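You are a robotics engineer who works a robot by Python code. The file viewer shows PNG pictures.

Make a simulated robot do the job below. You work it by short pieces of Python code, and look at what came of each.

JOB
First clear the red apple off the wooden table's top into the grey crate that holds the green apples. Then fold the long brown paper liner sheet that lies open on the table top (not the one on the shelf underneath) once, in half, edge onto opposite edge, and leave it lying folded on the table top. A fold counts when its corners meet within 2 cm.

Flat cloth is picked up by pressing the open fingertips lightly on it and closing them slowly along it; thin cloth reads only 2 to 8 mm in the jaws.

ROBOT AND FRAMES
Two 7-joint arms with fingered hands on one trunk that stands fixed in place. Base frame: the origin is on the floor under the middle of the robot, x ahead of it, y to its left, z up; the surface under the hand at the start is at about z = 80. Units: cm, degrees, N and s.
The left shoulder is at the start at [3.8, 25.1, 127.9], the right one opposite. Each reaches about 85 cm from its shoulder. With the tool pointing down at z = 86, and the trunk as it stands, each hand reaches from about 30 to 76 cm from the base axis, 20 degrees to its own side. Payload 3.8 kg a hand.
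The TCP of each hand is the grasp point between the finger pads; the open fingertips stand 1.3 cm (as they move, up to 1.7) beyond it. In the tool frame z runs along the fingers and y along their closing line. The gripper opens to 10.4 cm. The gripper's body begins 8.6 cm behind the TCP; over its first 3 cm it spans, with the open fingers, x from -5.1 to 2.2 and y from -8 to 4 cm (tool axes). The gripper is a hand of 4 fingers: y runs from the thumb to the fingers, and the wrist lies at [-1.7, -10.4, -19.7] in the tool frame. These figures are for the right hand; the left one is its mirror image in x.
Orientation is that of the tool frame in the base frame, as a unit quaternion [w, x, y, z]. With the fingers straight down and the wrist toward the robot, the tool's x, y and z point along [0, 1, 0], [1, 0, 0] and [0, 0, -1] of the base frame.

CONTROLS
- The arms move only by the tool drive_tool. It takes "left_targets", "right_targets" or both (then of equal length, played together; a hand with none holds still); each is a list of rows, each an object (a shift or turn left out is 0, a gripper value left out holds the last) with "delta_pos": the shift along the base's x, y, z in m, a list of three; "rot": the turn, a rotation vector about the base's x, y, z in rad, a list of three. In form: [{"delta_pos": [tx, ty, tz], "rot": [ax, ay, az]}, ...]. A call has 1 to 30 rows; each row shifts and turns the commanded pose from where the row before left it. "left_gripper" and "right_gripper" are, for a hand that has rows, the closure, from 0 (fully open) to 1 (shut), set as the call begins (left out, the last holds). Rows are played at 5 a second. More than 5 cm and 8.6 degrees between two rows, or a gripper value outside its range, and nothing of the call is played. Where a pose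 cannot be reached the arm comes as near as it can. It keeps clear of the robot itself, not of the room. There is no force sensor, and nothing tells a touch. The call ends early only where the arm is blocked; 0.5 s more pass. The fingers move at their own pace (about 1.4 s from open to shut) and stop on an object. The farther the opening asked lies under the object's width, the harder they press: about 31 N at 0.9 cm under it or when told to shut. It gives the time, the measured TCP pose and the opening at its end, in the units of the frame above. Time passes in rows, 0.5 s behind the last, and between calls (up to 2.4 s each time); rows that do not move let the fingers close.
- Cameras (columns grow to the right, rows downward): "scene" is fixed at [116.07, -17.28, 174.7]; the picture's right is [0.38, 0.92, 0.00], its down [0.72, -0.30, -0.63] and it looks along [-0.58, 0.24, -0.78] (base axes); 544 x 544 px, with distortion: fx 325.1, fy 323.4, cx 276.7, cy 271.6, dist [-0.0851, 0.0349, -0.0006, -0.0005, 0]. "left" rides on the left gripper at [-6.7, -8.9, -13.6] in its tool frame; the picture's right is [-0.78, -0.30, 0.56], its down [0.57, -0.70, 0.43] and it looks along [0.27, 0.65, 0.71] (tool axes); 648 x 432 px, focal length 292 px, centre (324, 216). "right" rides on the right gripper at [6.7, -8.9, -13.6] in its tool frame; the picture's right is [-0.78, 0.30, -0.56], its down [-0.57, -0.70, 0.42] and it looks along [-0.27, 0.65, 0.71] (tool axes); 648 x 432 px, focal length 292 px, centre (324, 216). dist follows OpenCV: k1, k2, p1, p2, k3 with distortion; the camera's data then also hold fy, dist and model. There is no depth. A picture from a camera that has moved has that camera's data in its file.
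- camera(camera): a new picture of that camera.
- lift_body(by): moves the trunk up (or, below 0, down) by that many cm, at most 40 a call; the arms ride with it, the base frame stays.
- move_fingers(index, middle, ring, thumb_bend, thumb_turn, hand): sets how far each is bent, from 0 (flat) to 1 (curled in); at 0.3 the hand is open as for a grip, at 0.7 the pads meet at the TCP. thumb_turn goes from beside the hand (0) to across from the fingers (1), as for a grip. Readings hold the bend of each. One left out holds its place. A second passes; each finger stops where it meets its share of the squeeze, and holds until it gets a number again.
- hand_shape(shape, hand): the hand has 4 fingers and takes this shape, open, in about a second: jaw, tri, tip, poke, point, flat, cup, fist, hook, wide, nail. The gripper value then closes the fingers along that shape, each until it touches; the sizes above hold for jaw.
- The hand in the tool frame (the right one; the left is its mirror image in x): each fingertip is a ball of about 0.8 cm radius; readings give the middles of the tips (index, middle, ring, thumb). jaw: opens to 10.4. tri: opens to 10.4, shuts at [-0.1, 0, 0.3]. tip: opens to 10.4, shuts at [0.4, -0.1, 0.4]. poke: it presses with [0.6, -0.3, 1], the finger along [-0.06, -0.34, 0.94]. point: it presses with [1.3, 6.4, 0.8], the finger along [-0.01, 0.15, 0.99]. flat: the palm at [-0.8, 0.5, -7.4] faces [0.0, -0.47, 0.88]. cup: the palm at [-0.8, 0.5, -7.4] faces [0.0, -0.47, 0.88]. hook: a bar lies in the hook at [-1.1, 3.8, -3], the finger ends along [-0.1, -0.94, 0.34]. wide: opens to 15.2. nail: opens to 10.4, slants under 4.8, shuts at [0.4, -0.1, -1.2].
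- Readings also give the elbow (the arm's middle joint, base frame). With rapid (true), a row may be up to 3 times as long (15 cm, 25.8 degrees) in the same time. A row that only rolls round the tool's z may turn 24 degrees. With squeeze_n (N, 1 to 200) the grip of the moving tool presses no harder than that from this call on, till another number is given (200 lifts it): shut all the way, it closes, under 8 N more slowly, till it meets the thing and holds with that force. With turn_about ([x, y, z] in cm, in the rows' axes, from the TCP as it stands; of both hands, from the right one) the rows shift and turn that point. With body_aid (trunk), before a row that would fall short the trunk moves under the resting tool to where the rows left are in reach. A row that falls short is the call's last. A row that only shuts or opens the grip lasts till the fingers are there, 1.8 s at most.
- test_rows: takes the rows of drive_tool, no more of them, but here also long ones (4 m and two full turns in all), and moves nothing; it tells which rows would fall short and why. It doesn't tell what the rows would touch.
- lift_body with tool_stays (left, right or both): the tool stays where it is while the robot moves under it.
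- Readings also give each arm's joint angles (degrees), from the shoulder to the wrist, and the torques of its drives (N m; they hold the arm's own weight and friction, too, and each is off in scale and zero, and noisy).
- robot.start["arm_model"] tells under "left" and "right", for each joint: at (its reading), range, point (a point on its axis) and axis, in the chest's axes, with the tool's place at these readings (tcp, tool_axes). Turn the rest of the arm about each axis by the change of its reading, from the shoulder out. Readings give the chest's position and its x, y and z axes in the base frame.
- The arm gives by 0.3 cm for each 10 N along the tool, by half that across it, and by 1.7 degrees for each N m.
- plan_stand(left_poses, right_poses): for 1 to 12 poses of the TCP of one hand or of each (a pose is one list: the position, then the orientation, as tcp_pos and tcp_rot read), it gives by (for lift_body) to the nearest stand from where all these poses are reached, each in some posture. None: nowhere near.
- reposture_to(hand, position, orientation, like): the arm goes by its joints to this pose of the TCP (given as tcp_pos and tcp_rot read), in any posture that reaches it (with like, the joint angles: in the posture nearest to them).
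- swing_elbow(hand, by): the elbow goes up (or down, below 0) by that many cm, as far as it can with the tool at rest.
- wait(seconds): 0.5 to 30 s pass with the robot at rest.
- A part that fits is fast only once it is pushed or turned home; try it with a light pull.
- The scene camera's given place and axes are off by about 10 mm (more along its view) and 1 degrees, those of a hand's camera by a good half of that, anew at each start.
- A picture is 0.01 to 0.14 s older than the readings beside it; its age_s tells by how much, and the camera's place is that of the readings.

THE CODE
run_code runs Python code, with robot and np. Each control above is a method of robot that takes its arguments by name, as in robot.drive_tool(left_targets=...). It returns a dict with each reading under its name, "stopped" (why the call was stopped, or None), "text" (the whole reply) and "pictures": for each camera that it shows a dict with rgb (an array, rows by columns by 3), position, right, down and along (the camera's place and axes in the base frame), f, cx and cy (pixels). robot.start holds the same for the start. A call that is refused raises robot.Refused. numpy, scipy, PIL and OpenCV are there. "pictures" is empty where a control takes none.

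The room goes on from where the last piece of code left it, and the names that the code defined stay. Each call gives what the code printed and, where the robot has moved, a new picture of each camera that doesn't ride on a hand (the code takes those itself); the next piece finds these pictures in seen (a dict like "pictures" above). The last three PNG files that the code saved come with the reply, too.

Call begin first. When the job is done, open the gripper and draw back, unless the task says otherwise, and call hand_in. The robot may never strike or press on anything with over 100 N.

Request:
begin()

```text
The code runs in /workdir/runs/start0.
t: 0.0
left_tcp_pos: [38.7, 29.06, 106.09]
left_tcp_rot: [0.0, 0.707, 0.707, 0.0]
left_finger_gap: 10.35
left_shape: jaw
left_bend: [0.3, 0.3, 0.3, 0.3, 0.98]
left_fingertips: [[-1.18, 5.88, 0.35], [1.11, 5.99, 0.41], [3.46, 5.99, -0.02], [0.06, -5.97, 0.1]]
left_joint angles: [17.7, 35.8, -0.7, 144.2, 35.6, -112.7, 31.3]
left_joint torques: [8.36, 4.65, 3.38, 2.7, -0.38, 0.71, 0.08]
left_elbow: [13.32, 43.89, 103.45]
right_tcp_pos: [58.69, -10.92, 101.08]
right_tcp_rot: [-0.001, 0.706, 0.708, -0.001]
right_finger_gap: 10.33
right_shape: jaw
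right_bend: [0.3, 0.3, 0.3, 0.3, 0.98]
right_fingertips: [[1.19, 5.91, 0.35], [-1.06, 5.97, 0.42], [-3.45, 5.93, 0.07], [0.0, -5.99, 0.07]]
right_joint angles: [50.5, 15.6, -41.7, 95.0, 18.7, -92.6, 41.4]
right_joint torques: [23.54, -0.07, 3.9, 3.56, -0.41, 0.63, 0.08]
right_elbow: [28.74, -31.91, 108.37]
trunk travel left (down, up): [-42.9, 32.7]
chest position: [2.12, 0.12, 127.97]
chest axes: [[0.9987, 0.0004, -0.0512], [-0.0004, 1.0, -0.0006], [0.0512, 0.0006, 0.9987]]
at 0 s; pictures: scene
```

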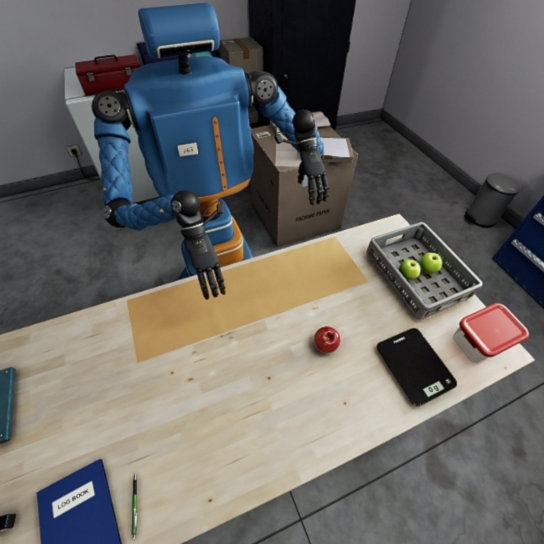

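```python
import numpy as np, cv2, json
from PIL import Image
print({k:(v if k!='pictures' else list(v.keys())) for k,v in robot.start.items()})
def save(p,name,s=1):
    im=Image.fromarray(p['rgb'])
    if s!=1: im=im.resize((int(im.width*s),int(im.height*s)),Image.LANCZOS)
    im.save(name)
P={}
for c in ['scene','left','right']:
    r=robot.camera(camera=c)
    P[c]=r['pictures'][c]
    print(c,{k:v for k,v in P[c].items() if k!='rgb'})
save(P['scene'],'s.png',2);save(P['left'],'l.png',1.5);save(P['right'],'r.png',1.5)
```

```text
{'stopped': None, 'text': 't: 0.0\nleft_tcp_pos: [38.7, 29.06, 106.09]\nleft_tcp_rot: [0.0, 0.707, 0.707, 0.0]\nleft_finger_gap: 10.35\nleft_shape: jaw\nleft_bend: [0.3, 0.3, 0.3, 0.3, 0.98]\nleft_fingertips: [[-1.18, 5.88, 0.35], [1.11, 5.99, 0.41], [3.46, 5.99, -0.02], [0.06, -5.97, 0.1]]\nleft_joint angles: [17.7, 35.8, -0.7, 144.2, 35.6, -112.7, 31.3]\nleft_joint torques: [8.36, 4.65, 3.38, 2.7, -0.38, 0.71, 0.08]\nleft_elbow: [13.32, 43.89, 103.45]\nright_tcp_pos: [58.69, -10.92, 101.08]\nright_tcp_rot: [-0.001, 0.706, 0.708, -0.001]\nright_finger_gap: 10.33\nright_shape: jaw\nright_bend: [0.3, 0.3, 0.3, 0.3, 0.98]\nright_fingertips: [[1.19, 5.91, 0.35], [-1.06, 5.97, 0.42], [-3.45, 5.93, 0.07], [0.0, -5.99, 0.07]]\nright_joint angles: [50.5, 15.6, -41.7, 95.0, 18.7, -92.6, 41.4]\nright_joint torques: [23.54, -0.07, 3.9, 3.56, -0.41, 0.63, 0.08]\nright_elbow: [28.74, -31.91, 108.37]\ntrunk travel left (down, up): [-42.9, 32.7]\nchest position: [2.12, 0.12, 127.97]\nchest axes: [[0.9987, 0.0004, -0.0512], [-0.0004, 1.0, -0.0006], [0.0512, 0.0006, 0.9987]]', 't': 0.0, 'left_tcp_pos': [38.7, 29.06, 106.09], 'left_tcp_rot': [0.0, 0.707, 0.707, 0.0], 'left_finger_gap': 10.35, 'left_shape': 'jaw', 'left_bend': [0.3, 0.3, 0.3, 0.3, 0.98], 'left_fingertips':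 [[-1.18, 5.88, 0.35], [1.11, 5.99, 0.41], [3.46, 5.99, -0.02], [0.06, -5.97, 0.1]], 'left_joint angles': [17.7, 35.8, -0.7, 144.2, 35.6, -112.7, 31.3], 'left_joint torques': [8.36, 4.65, 3.38, 2.7, -0.38, 0.71, 0.08], 'left_elbow': [13.32, 43.89, 103.45], 'right_tcp_pos': [58.69, -10.92, 101.08], 'right_tcp_rot': [-0.001, 0.706, 0.708, -0.001], 'right_finger_gap': 10.33, 'right_shape': 'jaw', 'right_bend': [0.3, 0.3, 0.3, 0.3, 0.98], 'right_fingertips': [[1.19, 5.91, 0.35], [-1.06, 5.97, 0.42], [-3.45, 5.93, 0.07], [0.0, -5.99, 0.07]], 'right_joint angles': [50.5, 15.6, -41.7, 95.0, 18.7, -92.6, 41.4], 'right_joint torques': [23.54, -0.07, 3.9, 3.56, -0.41, 0.63, 0.08], 'right_elbow': [28.74, -31.91, 108.37], 'trunk travel left (down, up)': [-42.9, 32.7], 'chest position': [2.12, 0.12, 127.97], 'chest axes': [[0.9987, 0.0004, -0.0512], [-0.0004, 1.0, -0.0006], [0.0512, 0.0006, 0.9987]], 'pictures': ['scene', 'right', 'left'], 'arm_model': {'left': {'at': [17.69, 35.78, -0.67, 144.21, 35.57, -112.65, 31.34], 'range': [[-66.0, 170.0], [-23.0, 147.0], [-147.0, 147.0], [2.0, 144.0], [-164.0, 164.0], [-115.0, 115.0], [-172.0, 172.0]], 'point': [[1.63, 18.09, 0.08], [1.63, 24.99, 0.09], [4.04, 30.65, -7.38], [12.47, 43.83, -23.91], [18.58, 40.24, -16.89], [25.79, 30.52, -0.67], [29.32, 30.53, -4.88]], 'axis': [[0.0, -1.0, -0.0006], [0.9518, -0.0002, 0.3066], [-0.2487, -0.5852, 0.7718], [0.1682, -0.8108, -0.5606], [-0.356, 0.4803, -0.8016], [-0.3979, -0.8541, -0.3351], [-0.6432, -0.0007, 0.7657]], 'slides': [False, False, False, False, False, False, False], 'tcp': [37.26, 28.86, -19.74], 'tool_axes': [[-0.0005, 1.0, 0.0006], [0.9986, 0.0004, 0.0529], [0.0529, 0.0006, -0.9986]]}, 'right': {'at': [50.54, 15.62, -41.69, 95.03, 18.73, -92.59, 41.44], 'range': [[-66.0, 170.0], [-23.0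, 147.0], [-147.0, 147.0], [2.0, 144.0], [-164.0, 164.0], [-115.0, 115.0], [-172.0, 172.0]], 'point': [[1.63, -18.24, 0.06], [1.63, -25.14, 0.06], [8.84, -27.74, -5.84], [27.47, -31.91, -18.24], [35.0, -26.24, -15.0], [46.01, -12.86, -4.55], [49.55, -12.85, -8.76]], 'axis': [[0.0, -1.0, -0.0006], [-0.6334, 0.0004, -0.7738], [0.7453, -0.2688, -0.6102], [0.2657, -0.7196, 0.6416], [0.5439, 0.6614, 0.5165], [0.5073, -0.7494, 0.4254], [0.6432, 0.0008, -0.7657]], 'slides': [False, False, False, False, False, False, False], 'tcp': [57.48, -11.16, -23.62], 'tool_axes': [[-0.0007, 1.0, 0.0004], [0.9986, 0.0007, 0.0529], [0.0529, 0.0004, -0.9986]]}}}
scene {'position': array([116.07, -17.28, 174.7 ]), 'right': array([0.3846, 0.9231, 0.    ]), 'down': array([ 0.7186, -0.2994, -0.6277]), 'along': array([-0.5794,  0.2414, -0.7785]), 'f': 325.1, 'cx': 276.7, 'cy': 271.6, 'fy': 323.4, 'dist': array([-0.0851,  0.0349, -0.0006, -0.0005,  0.    ]), 'model': 'radial', 'age_s': 0.074}
left {'position': array([ 29.89,  22.16, 119.67]), 'right': array([-0.2972, -0.7761, -0.5562]), 'down': array([-0.7015,  0.5727, -0.4242]), 'along': array([ 0.6478,  0.264 , -0.7146]), 'f': 292.1, 'cx': 324.0, 'cy': 216.0, 'age_s': 0.029}
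right {'position': array([ 49.99,  -4.32, 114.68]), 'right': array([ 0.2972, -0.7746,  0.5584]), 'down': array([-0.7012, -0.5739, -0.4229]), 'along': array([ 0.648 , -0.2659, -0.7137]), 'f': 292.1, 'cx': 324.0, 'cy': 216.0, 'age_s': 0.022}
at 0 s; pictures: s.png, l.png, r.png
```

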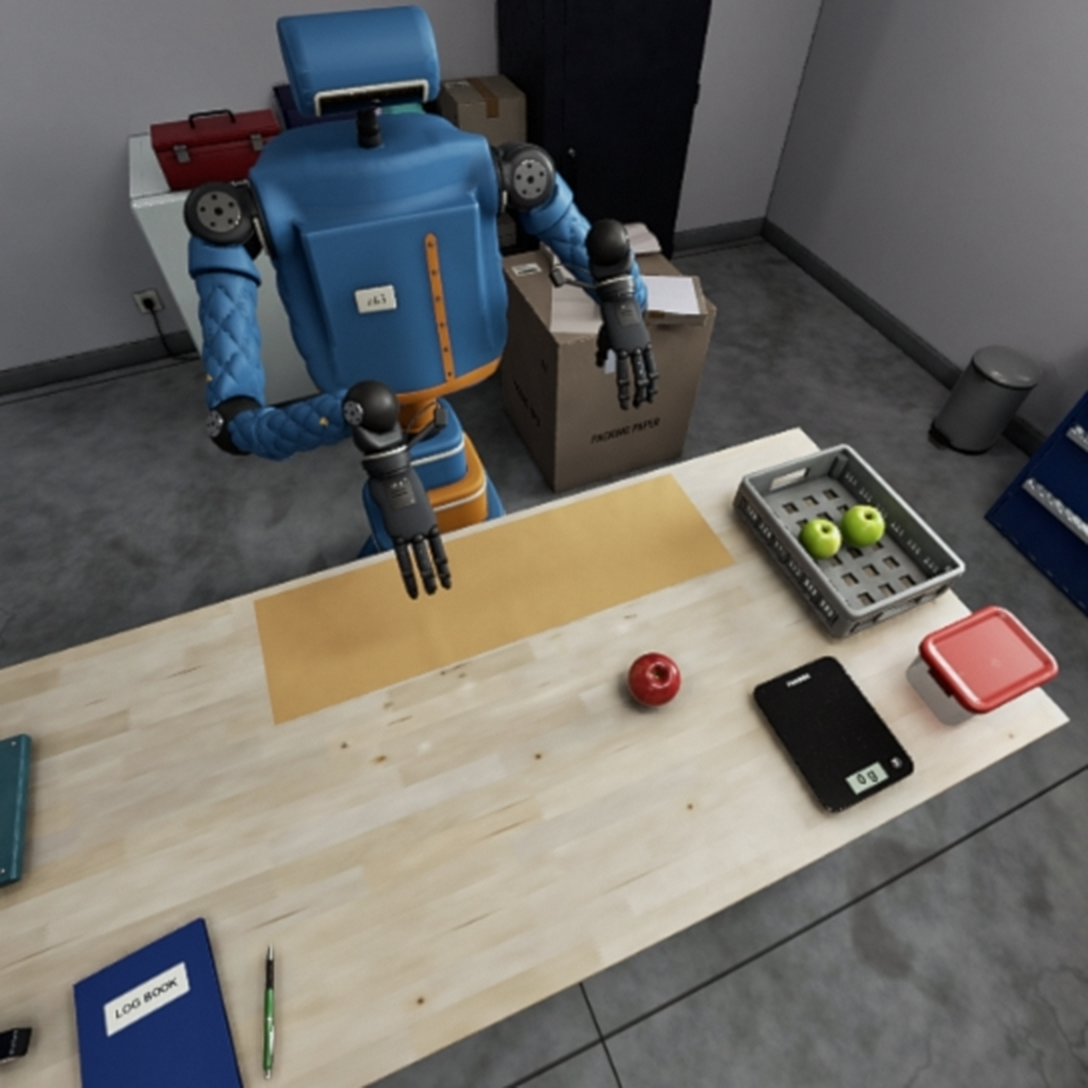

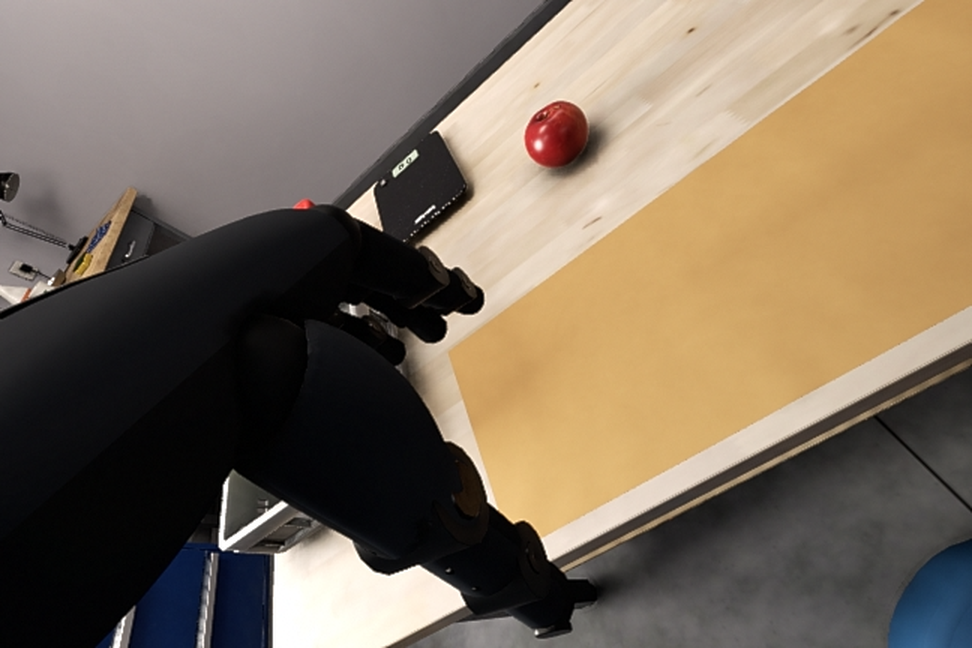

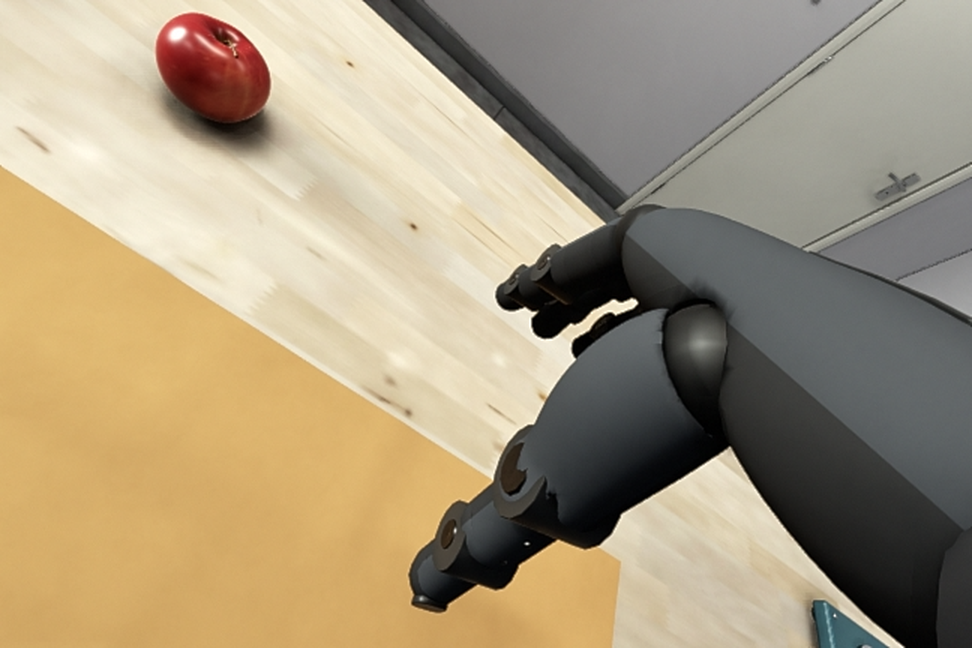

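```python
from scipy.spatial.transform import Rotation as Rot
def ray(p,u,v):
    if 'dist' in p and p.get('dist') is not None:
        K=np.array([[p['f'],0,p['cx']],[0,p.get('fy',p['f']),p['cy']],[0,0,1]])
        x,y=cv2.undistortPoints(np.array([[[u,v]]],float),K,np.array(p['dist']))[0,0]
    else:
        x=(u-p['cx'])/p['f'];y=(v-p['cy'])/p['f']
    d=np.array(p['along'])+x*np.array(p['right'])+y*np.array(p['down'])
    return np.array(p['position'],float),d/np.linalg.norm(d)
def onz(p,u,v,z=80):
    o,d=ray(p,u,v);return o+d*(z-o[2])/d[2]
def proj(p,X):
    X=np.array(X,float)-p['position']
    c=np.array([X@p['right'],X@p['down'],X@p['along']])
    if 'dist' in p and p.get('dist') is not None:
        K=np.array([[p['f'],0,p['cx']],[0,p.get('fy',p['f']),p['cy']],[0,0,1]])
        return cv2.projectPoints(c[None],np.zeros(3),np.zeros(3),K,np.array(p['dist']))[0][0,0]
    return np.array([p['cx']+p['f']*c[0]/c[2],p['cy']+p['f']*c[1]/c[2]])
def tri(rs):
    A=np.zeros((3,3));b=np.zeros(3)
    for o,d in rs:
        M=np.eye(3)-np.outer(d,d);A+=M;b+=M@o
    X=np.linalg.solve(A,b)
    return X,[round(float(np.linalg.norm(np.cross(X-o,d))),2) for o,d in rs]
np.set_printoptions(precision=2,suppress=True)
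S,L,R=P['scene'],P['left'],P['right']
print('apple',tri([ray(S,327,339.7),ray(L,556/1.5,134/1.5),ray(R,213/1.5,68/1.5)]))
print(tri([ray(L,556/1.5,134/1.5),ray(R,213/1.5,68/1.5)]))
for n,uv in dict(NR=(254,601),FR=(275,723),FL=(735,564),NL=(671,474),tNL=(799,428),tFL=(1069,718),tN=(0,668),tF=(365,1087)).items():
    print(n,onz(S,uv[0]/2,uv[1]/2))
print('FL',onz(L,449/1.5,351/1.5),tri([ray(S,735/2,564/2),ray(L,449/1.5,351/1.5)]))
print('FR',onz(R,620/1.5,562/1.5),tri([ray(S,275/2,723/2),ray(R,620/1.5,562/1.5)]))
for z in (88,90):
  for uv in [(742,477),(845,445),(966,569),(851,619)]:
    print(z,onz(S,uv[0]/2,uv[1]/2,z))
for uv in [(820,538),(862,526)]: print(onz(S,uv[0]/2,uv[1]/2,84))
print(onz(S,838/2,638/2,80))
for uv in [(543,538),(972,305),(553,562),(972,340)]: print(onz(L,uv[0]/1.5,uv[1]/1.5))
```

```text
apple (array([80.39, 15.2 , 85.43]), [0.99, 0.97, 0.64])
(array([82.08, 16.01, 84.3 ]), [0.32, 0.32])
NR [ 37.41 -42.01  80.  ]
FR [ 62.28 -41.73  80.  ]
FL [62.97 40.97 80.  ]
NL [37.93 41.47 80.  ]
tNL [36.09 75.16 80.  ]
tFL [110.57  74.21  80.  ]
tN [ 34.87 -84.46  80.  ]
tF [111.74 -38.87  80.  ]
FL [65.89 43.02 80.  ] (array([63.77, 40.98, 81.81]), [0.96, 0.96])
FR [ 66.06 -40.88  80.  ] (array([ 64.61, -40.08,  82.25]), [1.3, 1.3])
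88 [50.35 48.59 88.  ]
88 [50.59 72.97 88.  ]
88 [83.99 72.56 88.  ]
88 [84.16 47.34 88.  ]
90 [51.87 47.07 90.  ]
90 [52.1  70.89 90.  ]
90 [84.73 70.49 90.  ]
90 [84.9  45.85 90.  ]
[66.21 56.34 84.  ]
[66.92 65.6  84.  ]
[83.43 48.75 80.  ]
[40.52 39.83 80.  ]
[40.42  3.38 80.  ]
[38.41 39.74 80.  ]
[38.5  5.2 80. ]
at 0 s; pictures: none, as the robot has not moved
```

```python
R0=np.array([[0,1,0],[1,0,0],[0,0,-1]],float).T  # columns = tool axes
def q2R(q): return Rot.from_quat([q[1],q[2],q[3],q[0]]).as_matrix()
def R2q(M):
    q=Rot.from_matrix(M).as_quat();return [float(q[3]),float(q[0]),float(q[1]),float(q[2])]
def ori(yaw=0,pitch=0,roll=0):
    # yaw about base z; pitch>0: fingers point forward (tool +y side); roll about tool's closing line
    return Rot.from_euler('z',yaw,degrees=True).as_matrix()@Rot.from_euler('y',-pitch,degrees=True).as_matrix()@Rot.from_euler('x',roll,degrees=True).as_matrix()@R0
print(ori(0,20))
for pitch in (0,10,20,30):
  for yaw in (0,-20):
    poses=[[81.5,15.7,84]+R2q(ori(yaw,pitch)),[81.5,15.7,98]+R2q(ori(yaw,pitch))]
    r=robot.plan_stand(left_poses=poses);print(pitch,yaw,r['text'])
for p in ([75,57,85],[58,60,85],[76,62,85]):
  for pitch in (0,15):
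    r=robot.plan_stand(left_poses=[p+R2q(ori(20,pitch))]);print(p,pitch,r['text'])
```

```text
[[ 0.    0.94  0.34]
 [ 1.    0.    0.  ]
 [ 0.    0.34 -0.94]]
0 0 by: None
0 -20 by: None
10 0 by: -40.0
10 -20 by: -40.0
20 0 by: -40.0
20 -20 by: -40.0
30 0 by: -40.0
30 -20 by: -40.0
[75, 57, 85] 0 by: -40.0
[75, 57, 85] 15 by: -40.0
[58, 60, 85] 0 by: -30.0
[58, 60, 85] 15 by: -20.0
[76, 62, 85] 0 by: None
[76, 62, 85] 15 by: -40.0
at 0 s; pictures: scene
```

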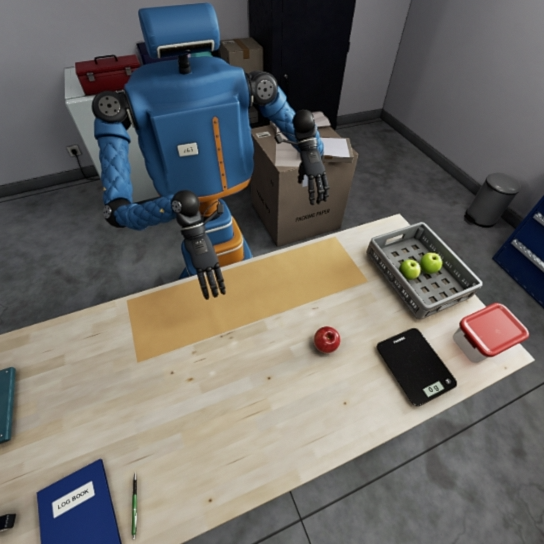

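```python
for pitch in (15,25,35,45,55):
  for yaw in (-10,):
    for z in (84,95):
      r=robot.plan_stand(left_poses=[[81.5,15.7,z]+R2q(ori(yaw,pitch))]);print(pitch,yaw,z,r['text'])
for p in ([57,58,85],[57,58,100],[75,55,85]):
  for pitch in (15,30,45):
    r=robot.plan_stand(left_poses=[p+R2q(ori(30,pitch))]);print(p,pitch,r['text'])
r=robot.test_rows(left_targets=[{'delta_pos':[0.428,-0.134,-0.08],'rot':[0,-0.5,0]},{'delta_pos':[0,0,-0.14]}]);print(r['text'])
```

```text
15 -10 84 by: -40.0
15 -10 95 by: -40.0
25 -10 84 by: -40.0
25 -10 95 by: -40.0
35 -10 84 by: -30.0
35 -10 95 by: -30.0
45 -10 84 by: -30.0
45 -10 95 by: -30.0
55 -10 84 by: -30.0
55 -10 95 by: -30.0
[57, 58, 85] 15 by: -10.0
[57, 58, 85] 30 by: -10.0
[57, 58, 85] 45 by: -10.0
[57, 58, 100] 15 by: 0.0
[57, 58, 100] 30 by: 0.0
[57, 58, 100] 45 by: 0.0
[75, 55, 85] 15 by: -40.0
[75, 55, 85] 30 by: -30.0
[75, 55, 85] 45 by: -30.0
left hand would fall short: row 2 (row 2: the arm is stretched; short by 12.7 cm and 0.0 degrees; the last pose is in reach with the trunk moved by -20.0 cm; with body_aid the robot looks for a place from which the rows are in reach)
left fingertips at the last pose, as now bent (base frame): [[86.7, 14.3, 86.7], [86.8, 16.6, 86.7], [86.6, 19.0, 87.0], [76.1, 15.5, 81.2]]
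at 0 s; pictures: scene
```

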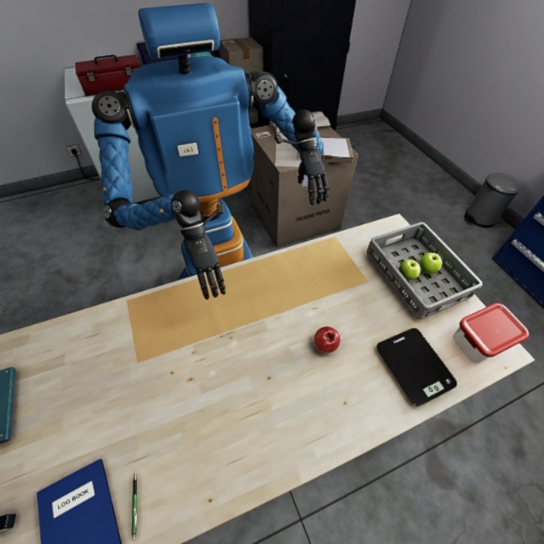

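```python
st=dict(robot.start)
def upd(r):
    for k,v in r.items():
        if k not in('pictures','text'): st[k]=v
    if r.get('stopped'): print('STOPPED',r['stopped'])
    return r
def pose(h): return np.array(st[h+'_tcp_pos'],float),q2R(st[h+'_tcp_rot'])
def show(h=None):
    for hh in ([h] if h else ['left','right']):
        print(hh,st[hh+'_tcp_pos'],st[hh+'_tcp_rot'],'gap',st[hh+'_finger_gap'],'elb',st[hh+'_elbow'],'q',st[hh+'_joint angles'])
    print('t',st['t'],'chest',st['chest position'],st['chest axes'][0])
r=upd(robot.lift_body(by=-10,tool_stays='both'));print(r['text'])
```

```text
t: 0.9
left_tcp_pos: [38.66, 29.0, 106.02]
left_tcp_rot: [0.0, 0.706, 0.708, -0.001]
left_finger_gap: 10.35
left_shape: jaw
left_bend: [0.3, 0.3, 0.3, 0.3, 0.98]
left_fingertips: [[-1.18, 5.88, 0.35], [1.11, 5.99, 0.41], [3.46, 5.99, -0.02], [0.06, -5.97, 0.1]]
left_joint angles: [19.6, 35.8, -0.4, 144.3, 36.7, -114.3, 31.7]
left_joint torques: [8.1, 4.65, 3.03, 2.19, -0.47, 0.83, 0.04]
left_elbow: [14.45, 43.99, 103.0]
left hand out of reach, approached as far as the arm can: row 1
right_tcp_pos: [58.48, -10.96, 101.1]
right_tcp_rot: [0.0, 0.706, 0.708, -0.002]
right_finger_gap: 10.33
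right_shape: jaw
right_bend: [0.3, 0.3, 0.3, 0.3, 0.98]
right_fingertips: [[1.19, 5.91, 0.35], [-1.06, 5.97, 0.42], [-3.48, 6.05, 0.02], [0.0, -5.99, 0.07]]
right_joint angles: [51.3, 15.5, -41.4, 95.8, 19.1, -93.9, 41.4]
right_joint torques: [22.84, 0.3, 4.16, 3.34, -0.39, 0.67, 0.1]
right_elbow: [29.1, -31.65, 107.66]
trunk travel left (down, up): [-42.1, 33.5]
chest position: [2.18, 0.06, 127.04]
chest axes: [[0.9985, -0.0001, -0.0544], [0.0, 1.0, -0.0006], [0.0544, 0.0006, 0.9985]]
at 1 s; pictures: scene
```

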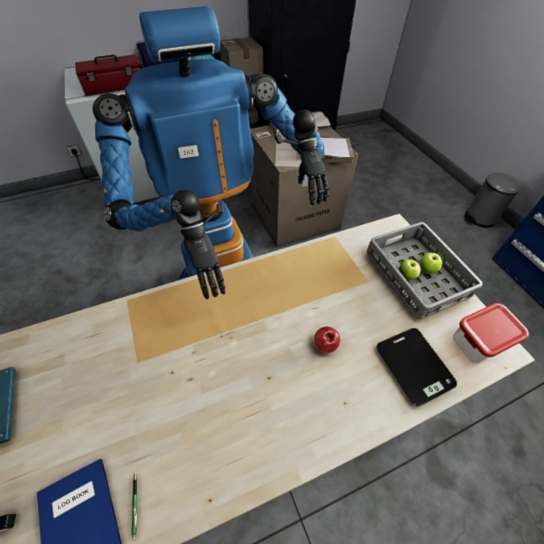

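```python
cmd={}  # commanded poses
def getcmd(h):
    if h not in cmd: cmd[h]=pose(h)
    return cmd[h]
def resync(h=None):
    for hh in ([h] if h else ['left','right']): cmd[hh]=pose(hh)
def mkrows(p0,M0,p1,M1,n):
    rv=Rot.from_matrix(M1@M0.T).as_rotvec()
    return [{'delta_pos':list(map(float,(p1-p0)/100/n)),'rot':list(map(float,rv/n))} for _ in range(n)]
def nrows(p0,M0,p1,M1,step,astep):
    a=np.degrees(Rot.from_matrix(M1@M0.T).magnitude())
    return max(1,int(np.ceil(np.linalg.norm(p1-p0)/step)),int(np.ceil(a/astep)))
def warn(r):
    for l in r['text'].split('\n'):
        if not any(l.startswith(k) for k in ('t:','left_','right_','trunk travel','chest ')): print('  !',l)
def move(left=None,right=None,step=3.0,astep=6.0,test=False,**kw):
    T={};n=1
    for h,t in (('left',left),('right',right)):
        if t is None: continue
        p0,M0=pose(h)
        p1=p0 if t[0] is None else np.array(t[0],float); M1=M0 if t[1] is None else t[1]
        T[h]=(p0,M0,p1,M1); n=max(n,nrows(p0,M0,p1,M1,step,astep))
    rows={h:mkrows(*T[h],n) for h in T}
    if test:
        r=robot.test_rows(**{h+'_targets':mkrows(*T[h],min(n,30)) for h in T});print(r['text']);return r
    for i in range(0,n,30):
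        r=upd(robot.drive_tool(**{h+'_targets':rows[h][i:i+30] for h in T},**kw));warn(r)
        if r.get('stopped') or 'out of reach' in r['text']: break
    for h in T:
        p,M=pose(h);print(h,'at',p,'err',p-T[h][2],'ang',round(np.degrees(Rot.from_matrix(M@T[h][3].T).magnitude()),1),'gap',st[h+'_finger_gap'])
    return r
shots=[]
def snap(c,name=None,s=1.5):
    r=robot.camera(camera=c);p=r['pictures'][c];p=dict(p);p['cam']=c
    if c!='scene': p['tcp']=pose(c)
    shots.append(p)
    if name: save(p,name,s)
    print('shot',len(shots)-1,c)
    return p
for c in ('scene','left','right'):
    P[c]=dict(P[c]);P[c]['cam']=c;shots.append(P[c])
move(left=([55,35,104],ori(0,10)),right=([52,-32,104],ori(0,5)))
show()
snap('left','l.png');snap('right','r.png');snap('scene','s.png',2)
```

```text
! left joints allow a turn about the tool's z of: [190.0, -60.0]
  ! right joints allow a turn about the tool's z of: [50.0, -200.0]
left at [ 55.16  34.92 104.07] err [ 0.16 -0.08  0.07] ang 0.4 gap 10.35
right at [ 52.19 -32.07 104.08] err [ 0.19 -0.07  0.08] ang 0.3 gap 10.33
left [55.16, 34.92, 104.07] [0.061, 0.706, 0.703, 0.059] gap 10.35 elb [17.42, 45.56, 106.06] q [28.7, 40.1, -8.3, 112.8, 33.5, -82.2, 20.6]
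right [52.19, -32.07, 104.08] [0.032, 0.708, 0.705, 0.032] gap 10.33 elb [17.49, -47.99, 108.42] q [32.2, 47.0, -17.9, 118.2, 37.4, -86.1, 32.4]
t 3.0 chest [2.31, 0.0, 127.15] [0.9985, 0.0002, -0.0547]
shot 3 left
shot 4 right
shot 5 scene
at 3 s; pictures: scene, l.png, r.png, s.png
```

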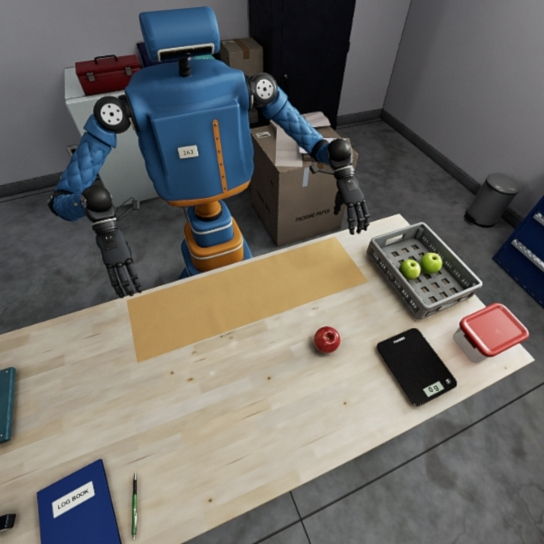

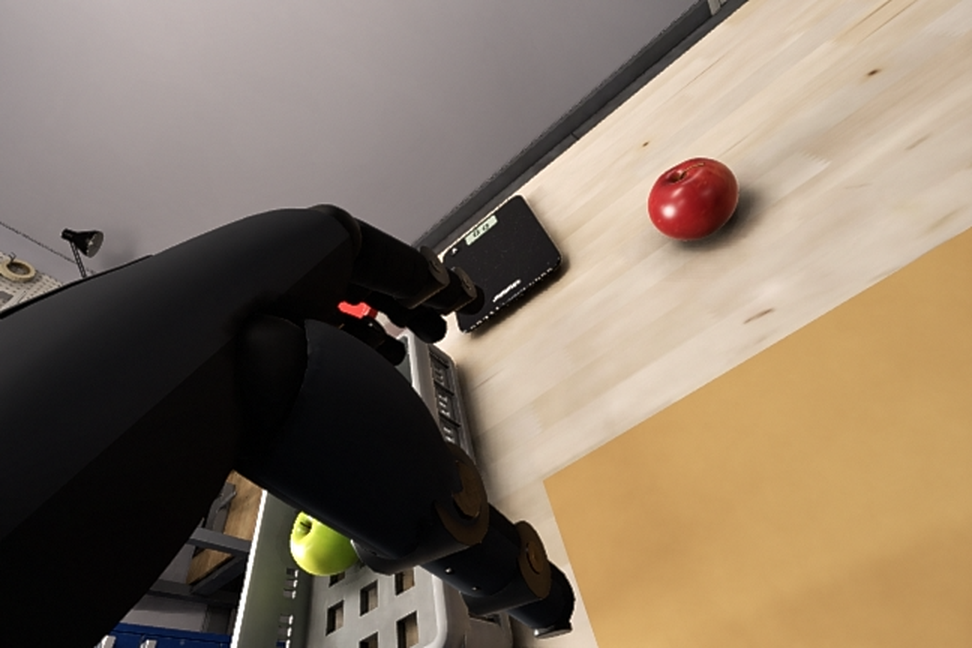

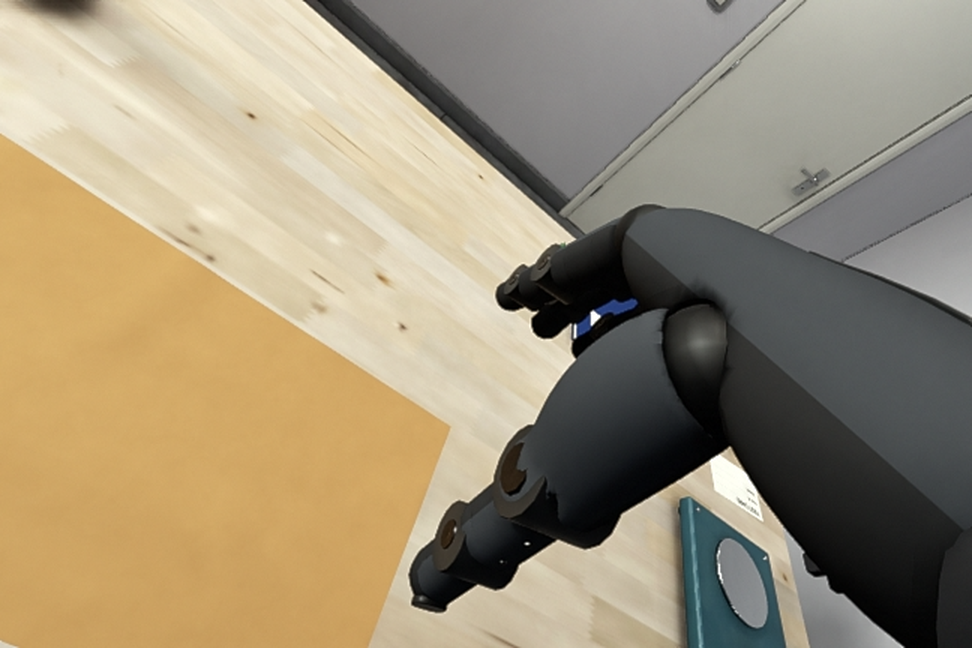

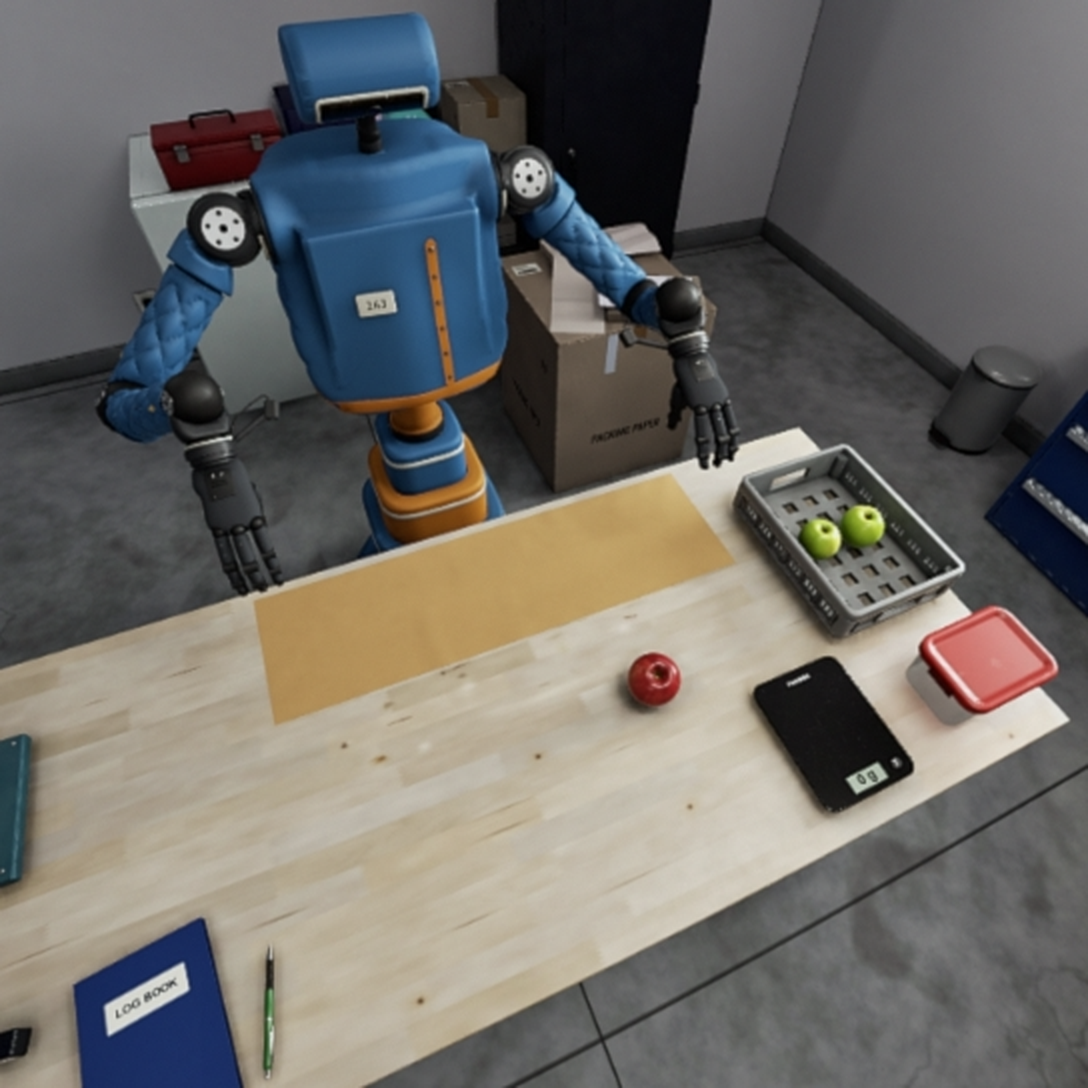

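```python
move(left=([42,46,100],ori(15,0)),right=([42,-46,100],ori(-15,0)))
a=snap('left');b=snap('right')
move(left=([52,25,96],ori(35,-5)),right=([52,-25,96],ori(-35,-5)))
c=snap('left');d=snap('right');snap('scene')
Image.fromarray(np.vstack([np.hstack([a['rgb'],b['rgb']]),np.hstack([c['rgb'],d['rgb']])])).save('m.png')
show()
```

```text
! left joints allow a turn about the tool's z of: [210.0, -50.0]
  ! right joints allow a turn about the tool's z of: [60.0, -210.0]
left at [ 41.97  46.1  100.  ] err [-0.03  0.1   0.  ] ang 0.4 gap 10.35
right at [ 41.63 -46.19 100.09] err [-0.37 -0.19  0.09] ang 0.3 gap 10.36
shot 6 left
shot 7 right
  ! left joints allow a turn about the tool's z of: [230.0, -10.0]
  ! right joints allow a turn about the tool's z of: [10.0, -230.0]
left at [51.82 25.08 96.13] err [-0.18  0.08  0.13] ang 0.2 gap 10.35
right at [ 52.23 -25.02  95.91] err [ 0.23 -0.02 -0.09] ang 0.4 gap 10.36
shot 8 left
shot 9 right
shot 10 scene
left [51.82, 25.08, 96.13] [-0.021, 0.462, 0.886, -0.04] gap 10.35 elb [21.57, 35.67, 102.06] q [33.2, 21.3, -25.4, 108.8, 5.0, -109.8, 56.8]
right [52.23, -25.02, 95.91] [-0.042, 0.886, 0.461, -0.02] gap 10.36 elb [22.49, -38.32, 103.79] q [37.2, 26.8, -32.5, 107.5, 12.0, -108.0, 64.3]
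t 8.3 chest [2.31, -0.08, 127.07] [0.9985, 0.0, -0.055]
at 8 s; pictures: scene, m.png
```

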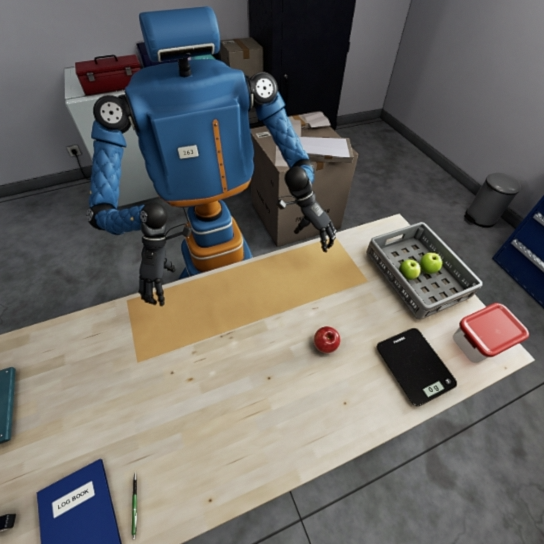

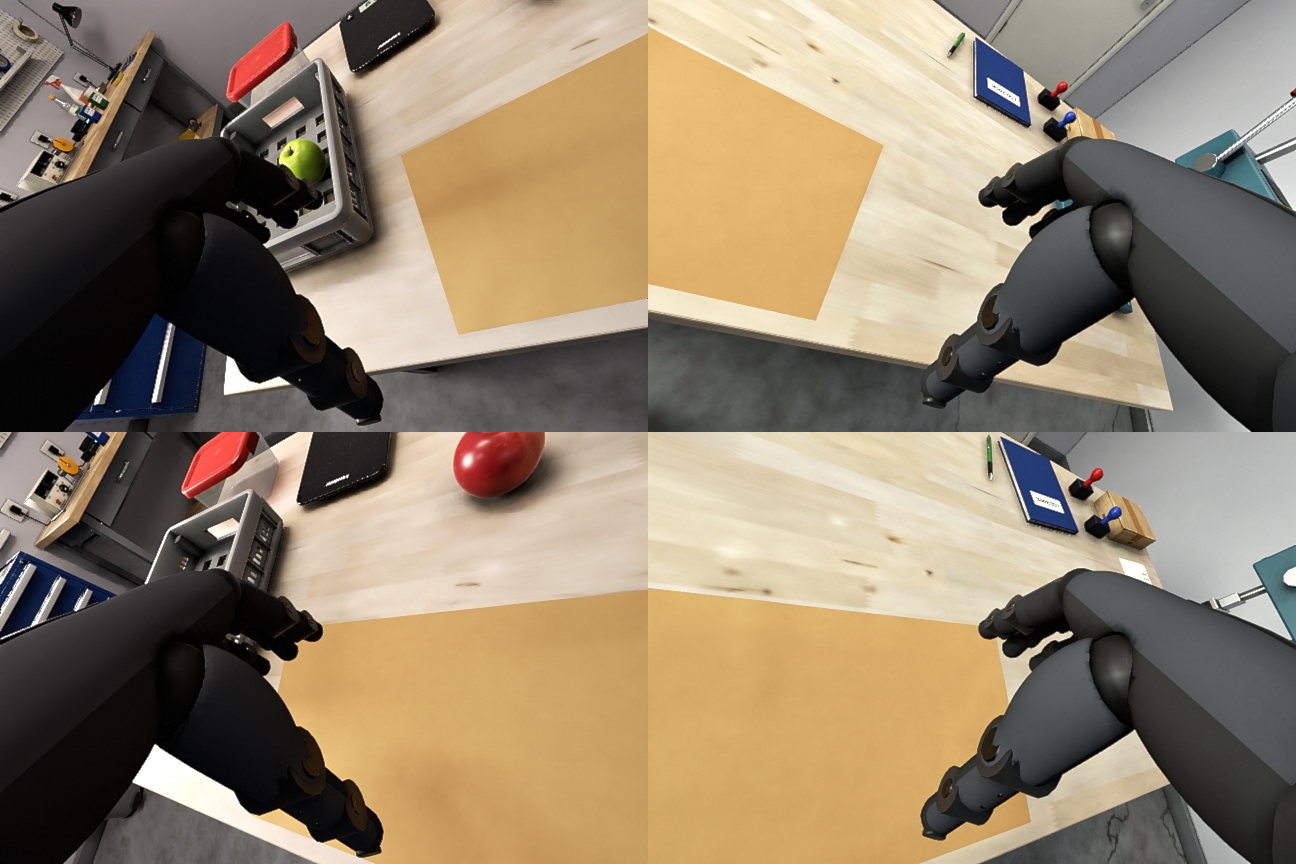

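```python
move(left=([52,35,102],ori(-30,-10)),right=([52,-35,102],ori(30,-10)))
a=snap('left');b=snap('right')
move(left=([55,30,100],ori(-10,15)),right=([55,-30,100],ori(10,15)))
c=snap('left');d=snap('right');snap('scene')
Image.fromarray(np.vstack([np.hstack([a['rgb'],b['rgb']]),np.hstack([c['rgb'],d['rgb']])])).save('m.png')
show()
from skimage import measure
```

```text
! left joints allow a turn about the tool's z of: [100.0, -190.0]
  ! right joints allow a turn about the tool's z of: [190.0, -100.0]
left at [ 52.1   34.85 101.83] err [ 0.1  -0.15 -0.17] ang 0.2 gap 10.35
right at [ 52.01 -34.86 102.  ] err [0.01 0.14 0.  ] ang 0.2 gap 10.36
shot 11 left
shot 12 right
  ! left joints allow a turn about the tool's z of: [200.0, -140.0]
  ! right joints allow a turn about the tool's z of: [140.0, -200.0]
left at [ 54.96  29.93 100.15] err [-0.04 -0.07  0.15] ang 0.2 gap 10.35
right at [ 54.98 -30.07 100.07] err [-0.02 -0.07  0.07] ang 0.1 gap 10.36
shot 13 left
shot 14 right
shot 15 scene
left [54.96, 29.93, 100.15] [0.1, 0.759, 0.638, 0.085] gap 10.35 elb [15.0, 42.42, 102.31] q [21.0, 33.5, -7.3, 114.5, 31.1, -72.0, 11.4]
right [54.98, -30.07, 100.07] [0.085, 0.637, 0.76, 0.1] gap 10.36 elb [14.81, -46.45, 105.41] q [23.6, 43.0, -15.9, 114.2, 34.0, -66.2, 20.4]
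t 13.3 chest [2.32, -0.09, 126.95] [0.9985, 0.0, -0.0551]
Traceback (most recent call last):
  File "code8", line 8, in <module>
    from skimage import measure
ModuleNotFoundError: No module named 'skimage'
at 13 s; pictures: scene, m.png
```

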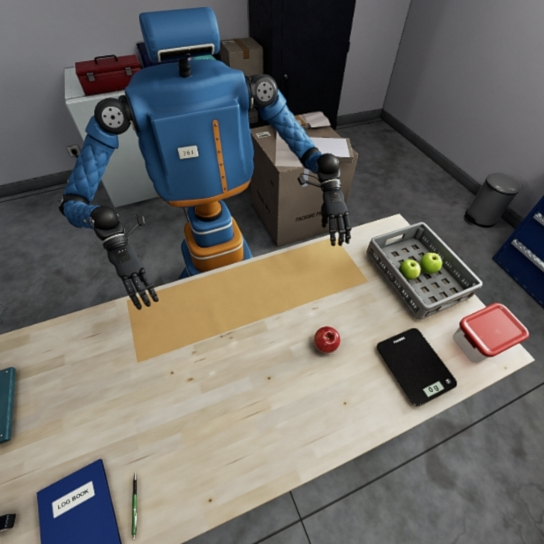

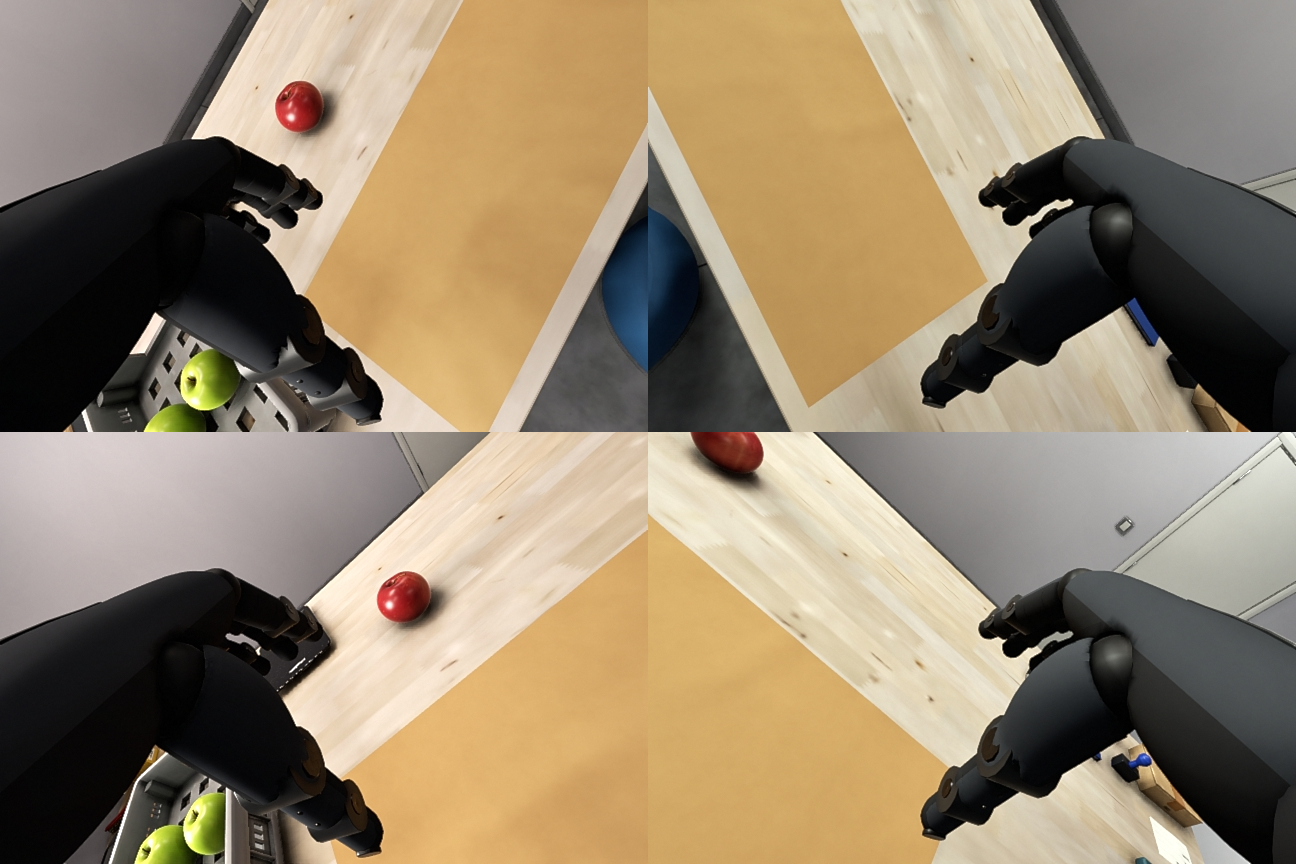

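```python
from scipy.optimize import least_squares
from scipy import ndimage as ndi
def sheetmask(p):
    rgb=p['rgb'].astype(float);hsv=cv2.cvtColor(p['rgb'],cv2.COLOR_RGB2HSV)
    m=(hsv[...,1]>92)&(hsv[...,0]>=14)&(hsv[...,0]<=24)&(hsv[...,2]>120)
    m=ndi.binary_opening(m,iterations=1)
    lab,n=ndi.label(m)
    if n==0: return m
    sz=ndi.sum(m,lab,range(1,n+1));return ndi.binary_fill_holes(lab==1+np.argmax(sz))
def edgepts(p,stepn=6):
    m=sheetmask(p);rgb=p['rgb'].astype(float)
    dark=ndi.binary_dilation(rgb.max(2)<125,iterations=4 if p['cam']!='scene' else 1)
    cs,_=cv2.findContours(m.astype(np.uint8),cv2.RETR_EXTERNAL,cv2.CHAIN_APPROX_NONE)
    c=max(cs,key=len)[:,0,:];H,W=m.shape
    g=ndi.gaussian_filter(m.astype(float),2);gy,gx=np.gradient(g)
    B=rgb[...,2];out=[]
    for u,v in c[::stepn]:
        if u<5 or v<5 or u>W-6 or v>H-6 or dark[v,u]: continue
        n=-np.array([gx[v,u],gy[v,u]]);n/=np.linalg.norm(n)+1e-9
        ts=np.linspace(-2.5,3,23);pr=ndi.map_coordinates(B,[v+ts*n[1],u+ts*n[0]],order=1)
        if pr[-1]-pr[0]<25: continue
        mid=(pr[0]+pr[-1])/2;i=np.argmax(pr>mid)
        if i==0: continue
        t=ts[i-1]+(ts[i]-ts[i-1])*(mid-pr[i-1])/(pr[i]-pr[i-1])
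        out.append([u+t*n[0]+.5,v+t*n[1]+.5])
    return np.array(out)
def camc(p,uv):
    uv=np.atleast_2d(np.array(uv,float))
    if p.get('dist') is not None:
        K=np.array([[p['f'],0,p['cx']],[0,p.get('fy',p['f']),p['cy']],[0,0,1]])
        xy=cv2.undistortPoints(uv[:,None,:],K,np.array(p['dist']))[:,0]
    else: xy=(uv-[p['cx'],p['cy']])/p['f']
    return np.c_[xy,np.ones(len(xy))]
def campose(p,d):
    M=np.c_[p['right'],p['down'],p['along']];U,_,Vt=np.linalg.svd(M);M=U@Vt
    return p['position']+M@d[:3], M@Rot.from_rotvec(np.radians(d[3:])).as_matrix()
C0=np.array([[39,-41.5],[64.5,-41],[64.5,42],[39,42]])
obs=[]
for i,p in enumerate(shots):
    if p['cam']=='scene' and i!=5: continue
    e=edgepts(p,6 if p['cam']!='scene' else 3);c=camc(p,e);o,M=campose(p,np.zeros(6));d=c@M.T;X=o+d*((80-o[2])/d[:,2])[:,None]
    # nearest edge
    ctr=(X[:,:2]-X[:,:2]*0)
    off=np.array([-1.5,-.7]) if p['cam']=='scene' else np.array([1,0])
    ds=[]
    for k in range(4):
        a=C0[k]+off;b=C0[(k+1)%4]+off;t=(b-a)/np.linalg.norm(b-a);ds.append(np.abs((X[:,:2]-a)@np.array([t[1],-t[0]])))
    ds=np.array(ds);k=ds.argmin(0);srt=np.sort(ds,0);ok=(srt[0]<3)&(srt[1]>3.2)
    obs.append((i,c[ok],k[ok]));print(i,p['cam'],np.bincount(k[ok],minlength=4))
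# knots
K0=np.array([onz(S,u/2,v/2)[:2]+[2,0.5] for u,v in [(539,756),(380,759),(344,745),(690,806),(632,617),(420,1000)]])
print(K0)
ci={'scene':0,'left':1,'right':2}
def res(x,kn=()):
    D=x[:18].reshape(3,6);z=x[18];C=x[19:27].reshape(4,2);out=[]
    for i,c,k in obs:
        p=shots[i];o,M=campose(p,D[ci[p['cam']]])
        A=(np.c_[C,np.full(4,z)]-o)@M;N=np.cross(A,np.roll(A,-1,0));N/=np.linalg.norm(N[:,:2],axis=1)[:,None]
        out.append((c*N[k]).sum(1)*p['f']/ (2.0))
    Kp=x[27:].reshape(-1,2)
    for i,j,c in kn:
        p=shots[i];o,M=campose(p,D[ci[p['cam']]]);a=(np.r_[Kp[j],z]-o)@M
        out.append((a[:2]/a[2]-c[:2])*p['f']/0.8)
    out.append((D/np.array([[1,1,1.5,1,1,1],[.5,.5,.5,.6,.6,.6],[.5,.5,.5,.6,.6,.6]])).ravel())
    out.append((Kp-K0).ravel()/20)
    return np.concatenate(out)
x0=np.r_[np.zeros(18),80,C0.ravel(),K0.ravel()]
sol=least_squares(res,x0,loss='soft_l1');x=sol.x
print(x[:18].reshape(3,6),x[18],x[19:27].reshape(4,2),np.std(sol.fun))
# knots auto
kn=[];D=x[:18].reshape(3,6)
def cor(p,D_=None):
    D_=D if D_ is None else D_
    q=dict(p);o,M=campose(p,D_[ci[p['cam']]]);q['position']=o;q['right'],q['down'],q['along']=M.T;return q
Sc=cor(shots[5])
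K0=np.array([onz(Sc,u/2,v/2,x[18])[:2] for u,v in [(539,756),(380,759),(344,745),(690,806),(632,617),(420,1000)]])
for i,_,_ in obs:
    p=shots[i];q=cor(p);g=p['rgb'].astype(float).sum(2)/3;gs=ndi.gaussian_filter(g,1.0)-ndi.gaussian_filter(g,4)
    for j in (0,1,2,3,5):
        u,v=proj(q,np.r_[K0[j],x[18]]);ui,vi=int(u),int(v)
        if ui<10 or vi<10 or ui>g.shape[1]-11 or vi>g.shape[0]-11 or (np.r_[K0[j],80]-q['position'])@q['along']<0: continue
        if g[vi-9:vi+10,ui-9:ui+10].min()<70: continue
        w=gs[vi-6:vi+7,ui-6:ui+7];a,b=np.unravel_index(w.argmin(),w.shape)
        if w.min()>-7: continue
        ww=np.clip(-(gs[vi-6+a-3:vi-6+a+4,ui-6+b-3:ui-6+b+4])+w.min()*0.5,0,None);cy_,cx_=ndi.center_of_mass(ww)
        uv=np.array([ui-6+b-3+cx_+.5,vi-6+a-3+cy_+.5]);kn.append((i,j,camc(p,uv)[0]));print(i,j,uv-[u,v])
x[27:]=K0.ravel()
sol=least_squares(res,x,loss='soft_l1',args=(kn,));x=sol.x;D=x[:18].reshape(3,6);ZT=x[18];C=x[19:27].reshape(4,2)
cov=np.linalg.inv(sol.jac.T@sol.jac);sd=np.sqrt(np.diag(cov))
print(D,ZT,sd[18],C,np.std(sol.fun));print(np.linalg.norm(C-np.roll(C,-1,0),axis=1))
```

```text
1 left [ 0 50 14 46]
2 right [ 4 54  0  0]
3 left [ 0 42 15  0]
4 right [20 47  0  0]
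5 scene [16 69 12 64]
6 left [ 0 36 22 23]
7 right [22 35  0 22]
8 left [ 0 54  4  0]
9 right [ 9 53  0 14]
11 left [ 0 45 21 45]
12 right [24 43  0 49]
13 left [ 0 50  2  0]
14 right [ 3 48  0  0]
[[ 84.56  -5.14]
 [ 76.03 -27.28]
 [ 71.84 -31.86]
 [ 99.84  11.96]
 [ 67.89  18.75]
 [107.89 -30.17]]
[[ 0.28  0.2  -2.13 -0.8   1.19 -0.32]
 [ 0.1  -0.09  1.02 -0.13 -0.36  0.19]
 [-0.44  0.13  0.03 -0.25 -0.18 -0.49]] 79.94466886179265 [[ 40.81 -40.41]
 [ 65.76 -40.54]
 [ 66.08  43.58]
 [ 41.09  43.58]] 0.1627431064952009
1 0 [ 1.05 -0.63]
1 3 [ 0.05 -0.53]
2 0 [1.14 0.99]
2 3 [1.   0.55]
3 3 [-0.58  0.51]
4 0 [1.53 2.07]
4 1 [-0.76  0.26]
4 2 [0.2  0.44]
5 0 [-0.37  0.3 ]
5 1 [0.58 0.04]
5 2 [0.15 0.38]
5 3 [0.07 0.44]
5 5 [0.33 0.52]
7 1 [-0.44  0.  ]
7 2 [1.11 0.36]
9 1 [-2.36 -0.65]
9 2 [-0.51 -0.93]
11 0 [-0.   -0.44]
11 3 [-0.74 -0.13]
12 0 [0.74 0.79]
13 0 [ 0.47 -0.4 ]
13 3 [-0.41 -0.45]
14 0 [1.64 1.6 ]
14 1 [-0.32  0.13]
14 2 [0.72 0.59]
14 3 [1.57 1.08]
[[ 0.22  0.26 -2.24 -0.79  1.23 -0.31]
 [ 0.05 -0.1   1.02 -0.12 -0.31  0.17]
 [-0.32  0.16  0.05 -0.15 -0.32 -0.47]] 79.92148721663584 0.08852669416149524 [[ 40.84 -40.43]
 [ 65.84 -40.55]
 [ 66.1   43.6 ]
 [ 41.1   43.59]] 0.18692545366871333
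[25.   84.15 25.   84.02]
at 13 s; pictures: none, as the robot has not moved
```

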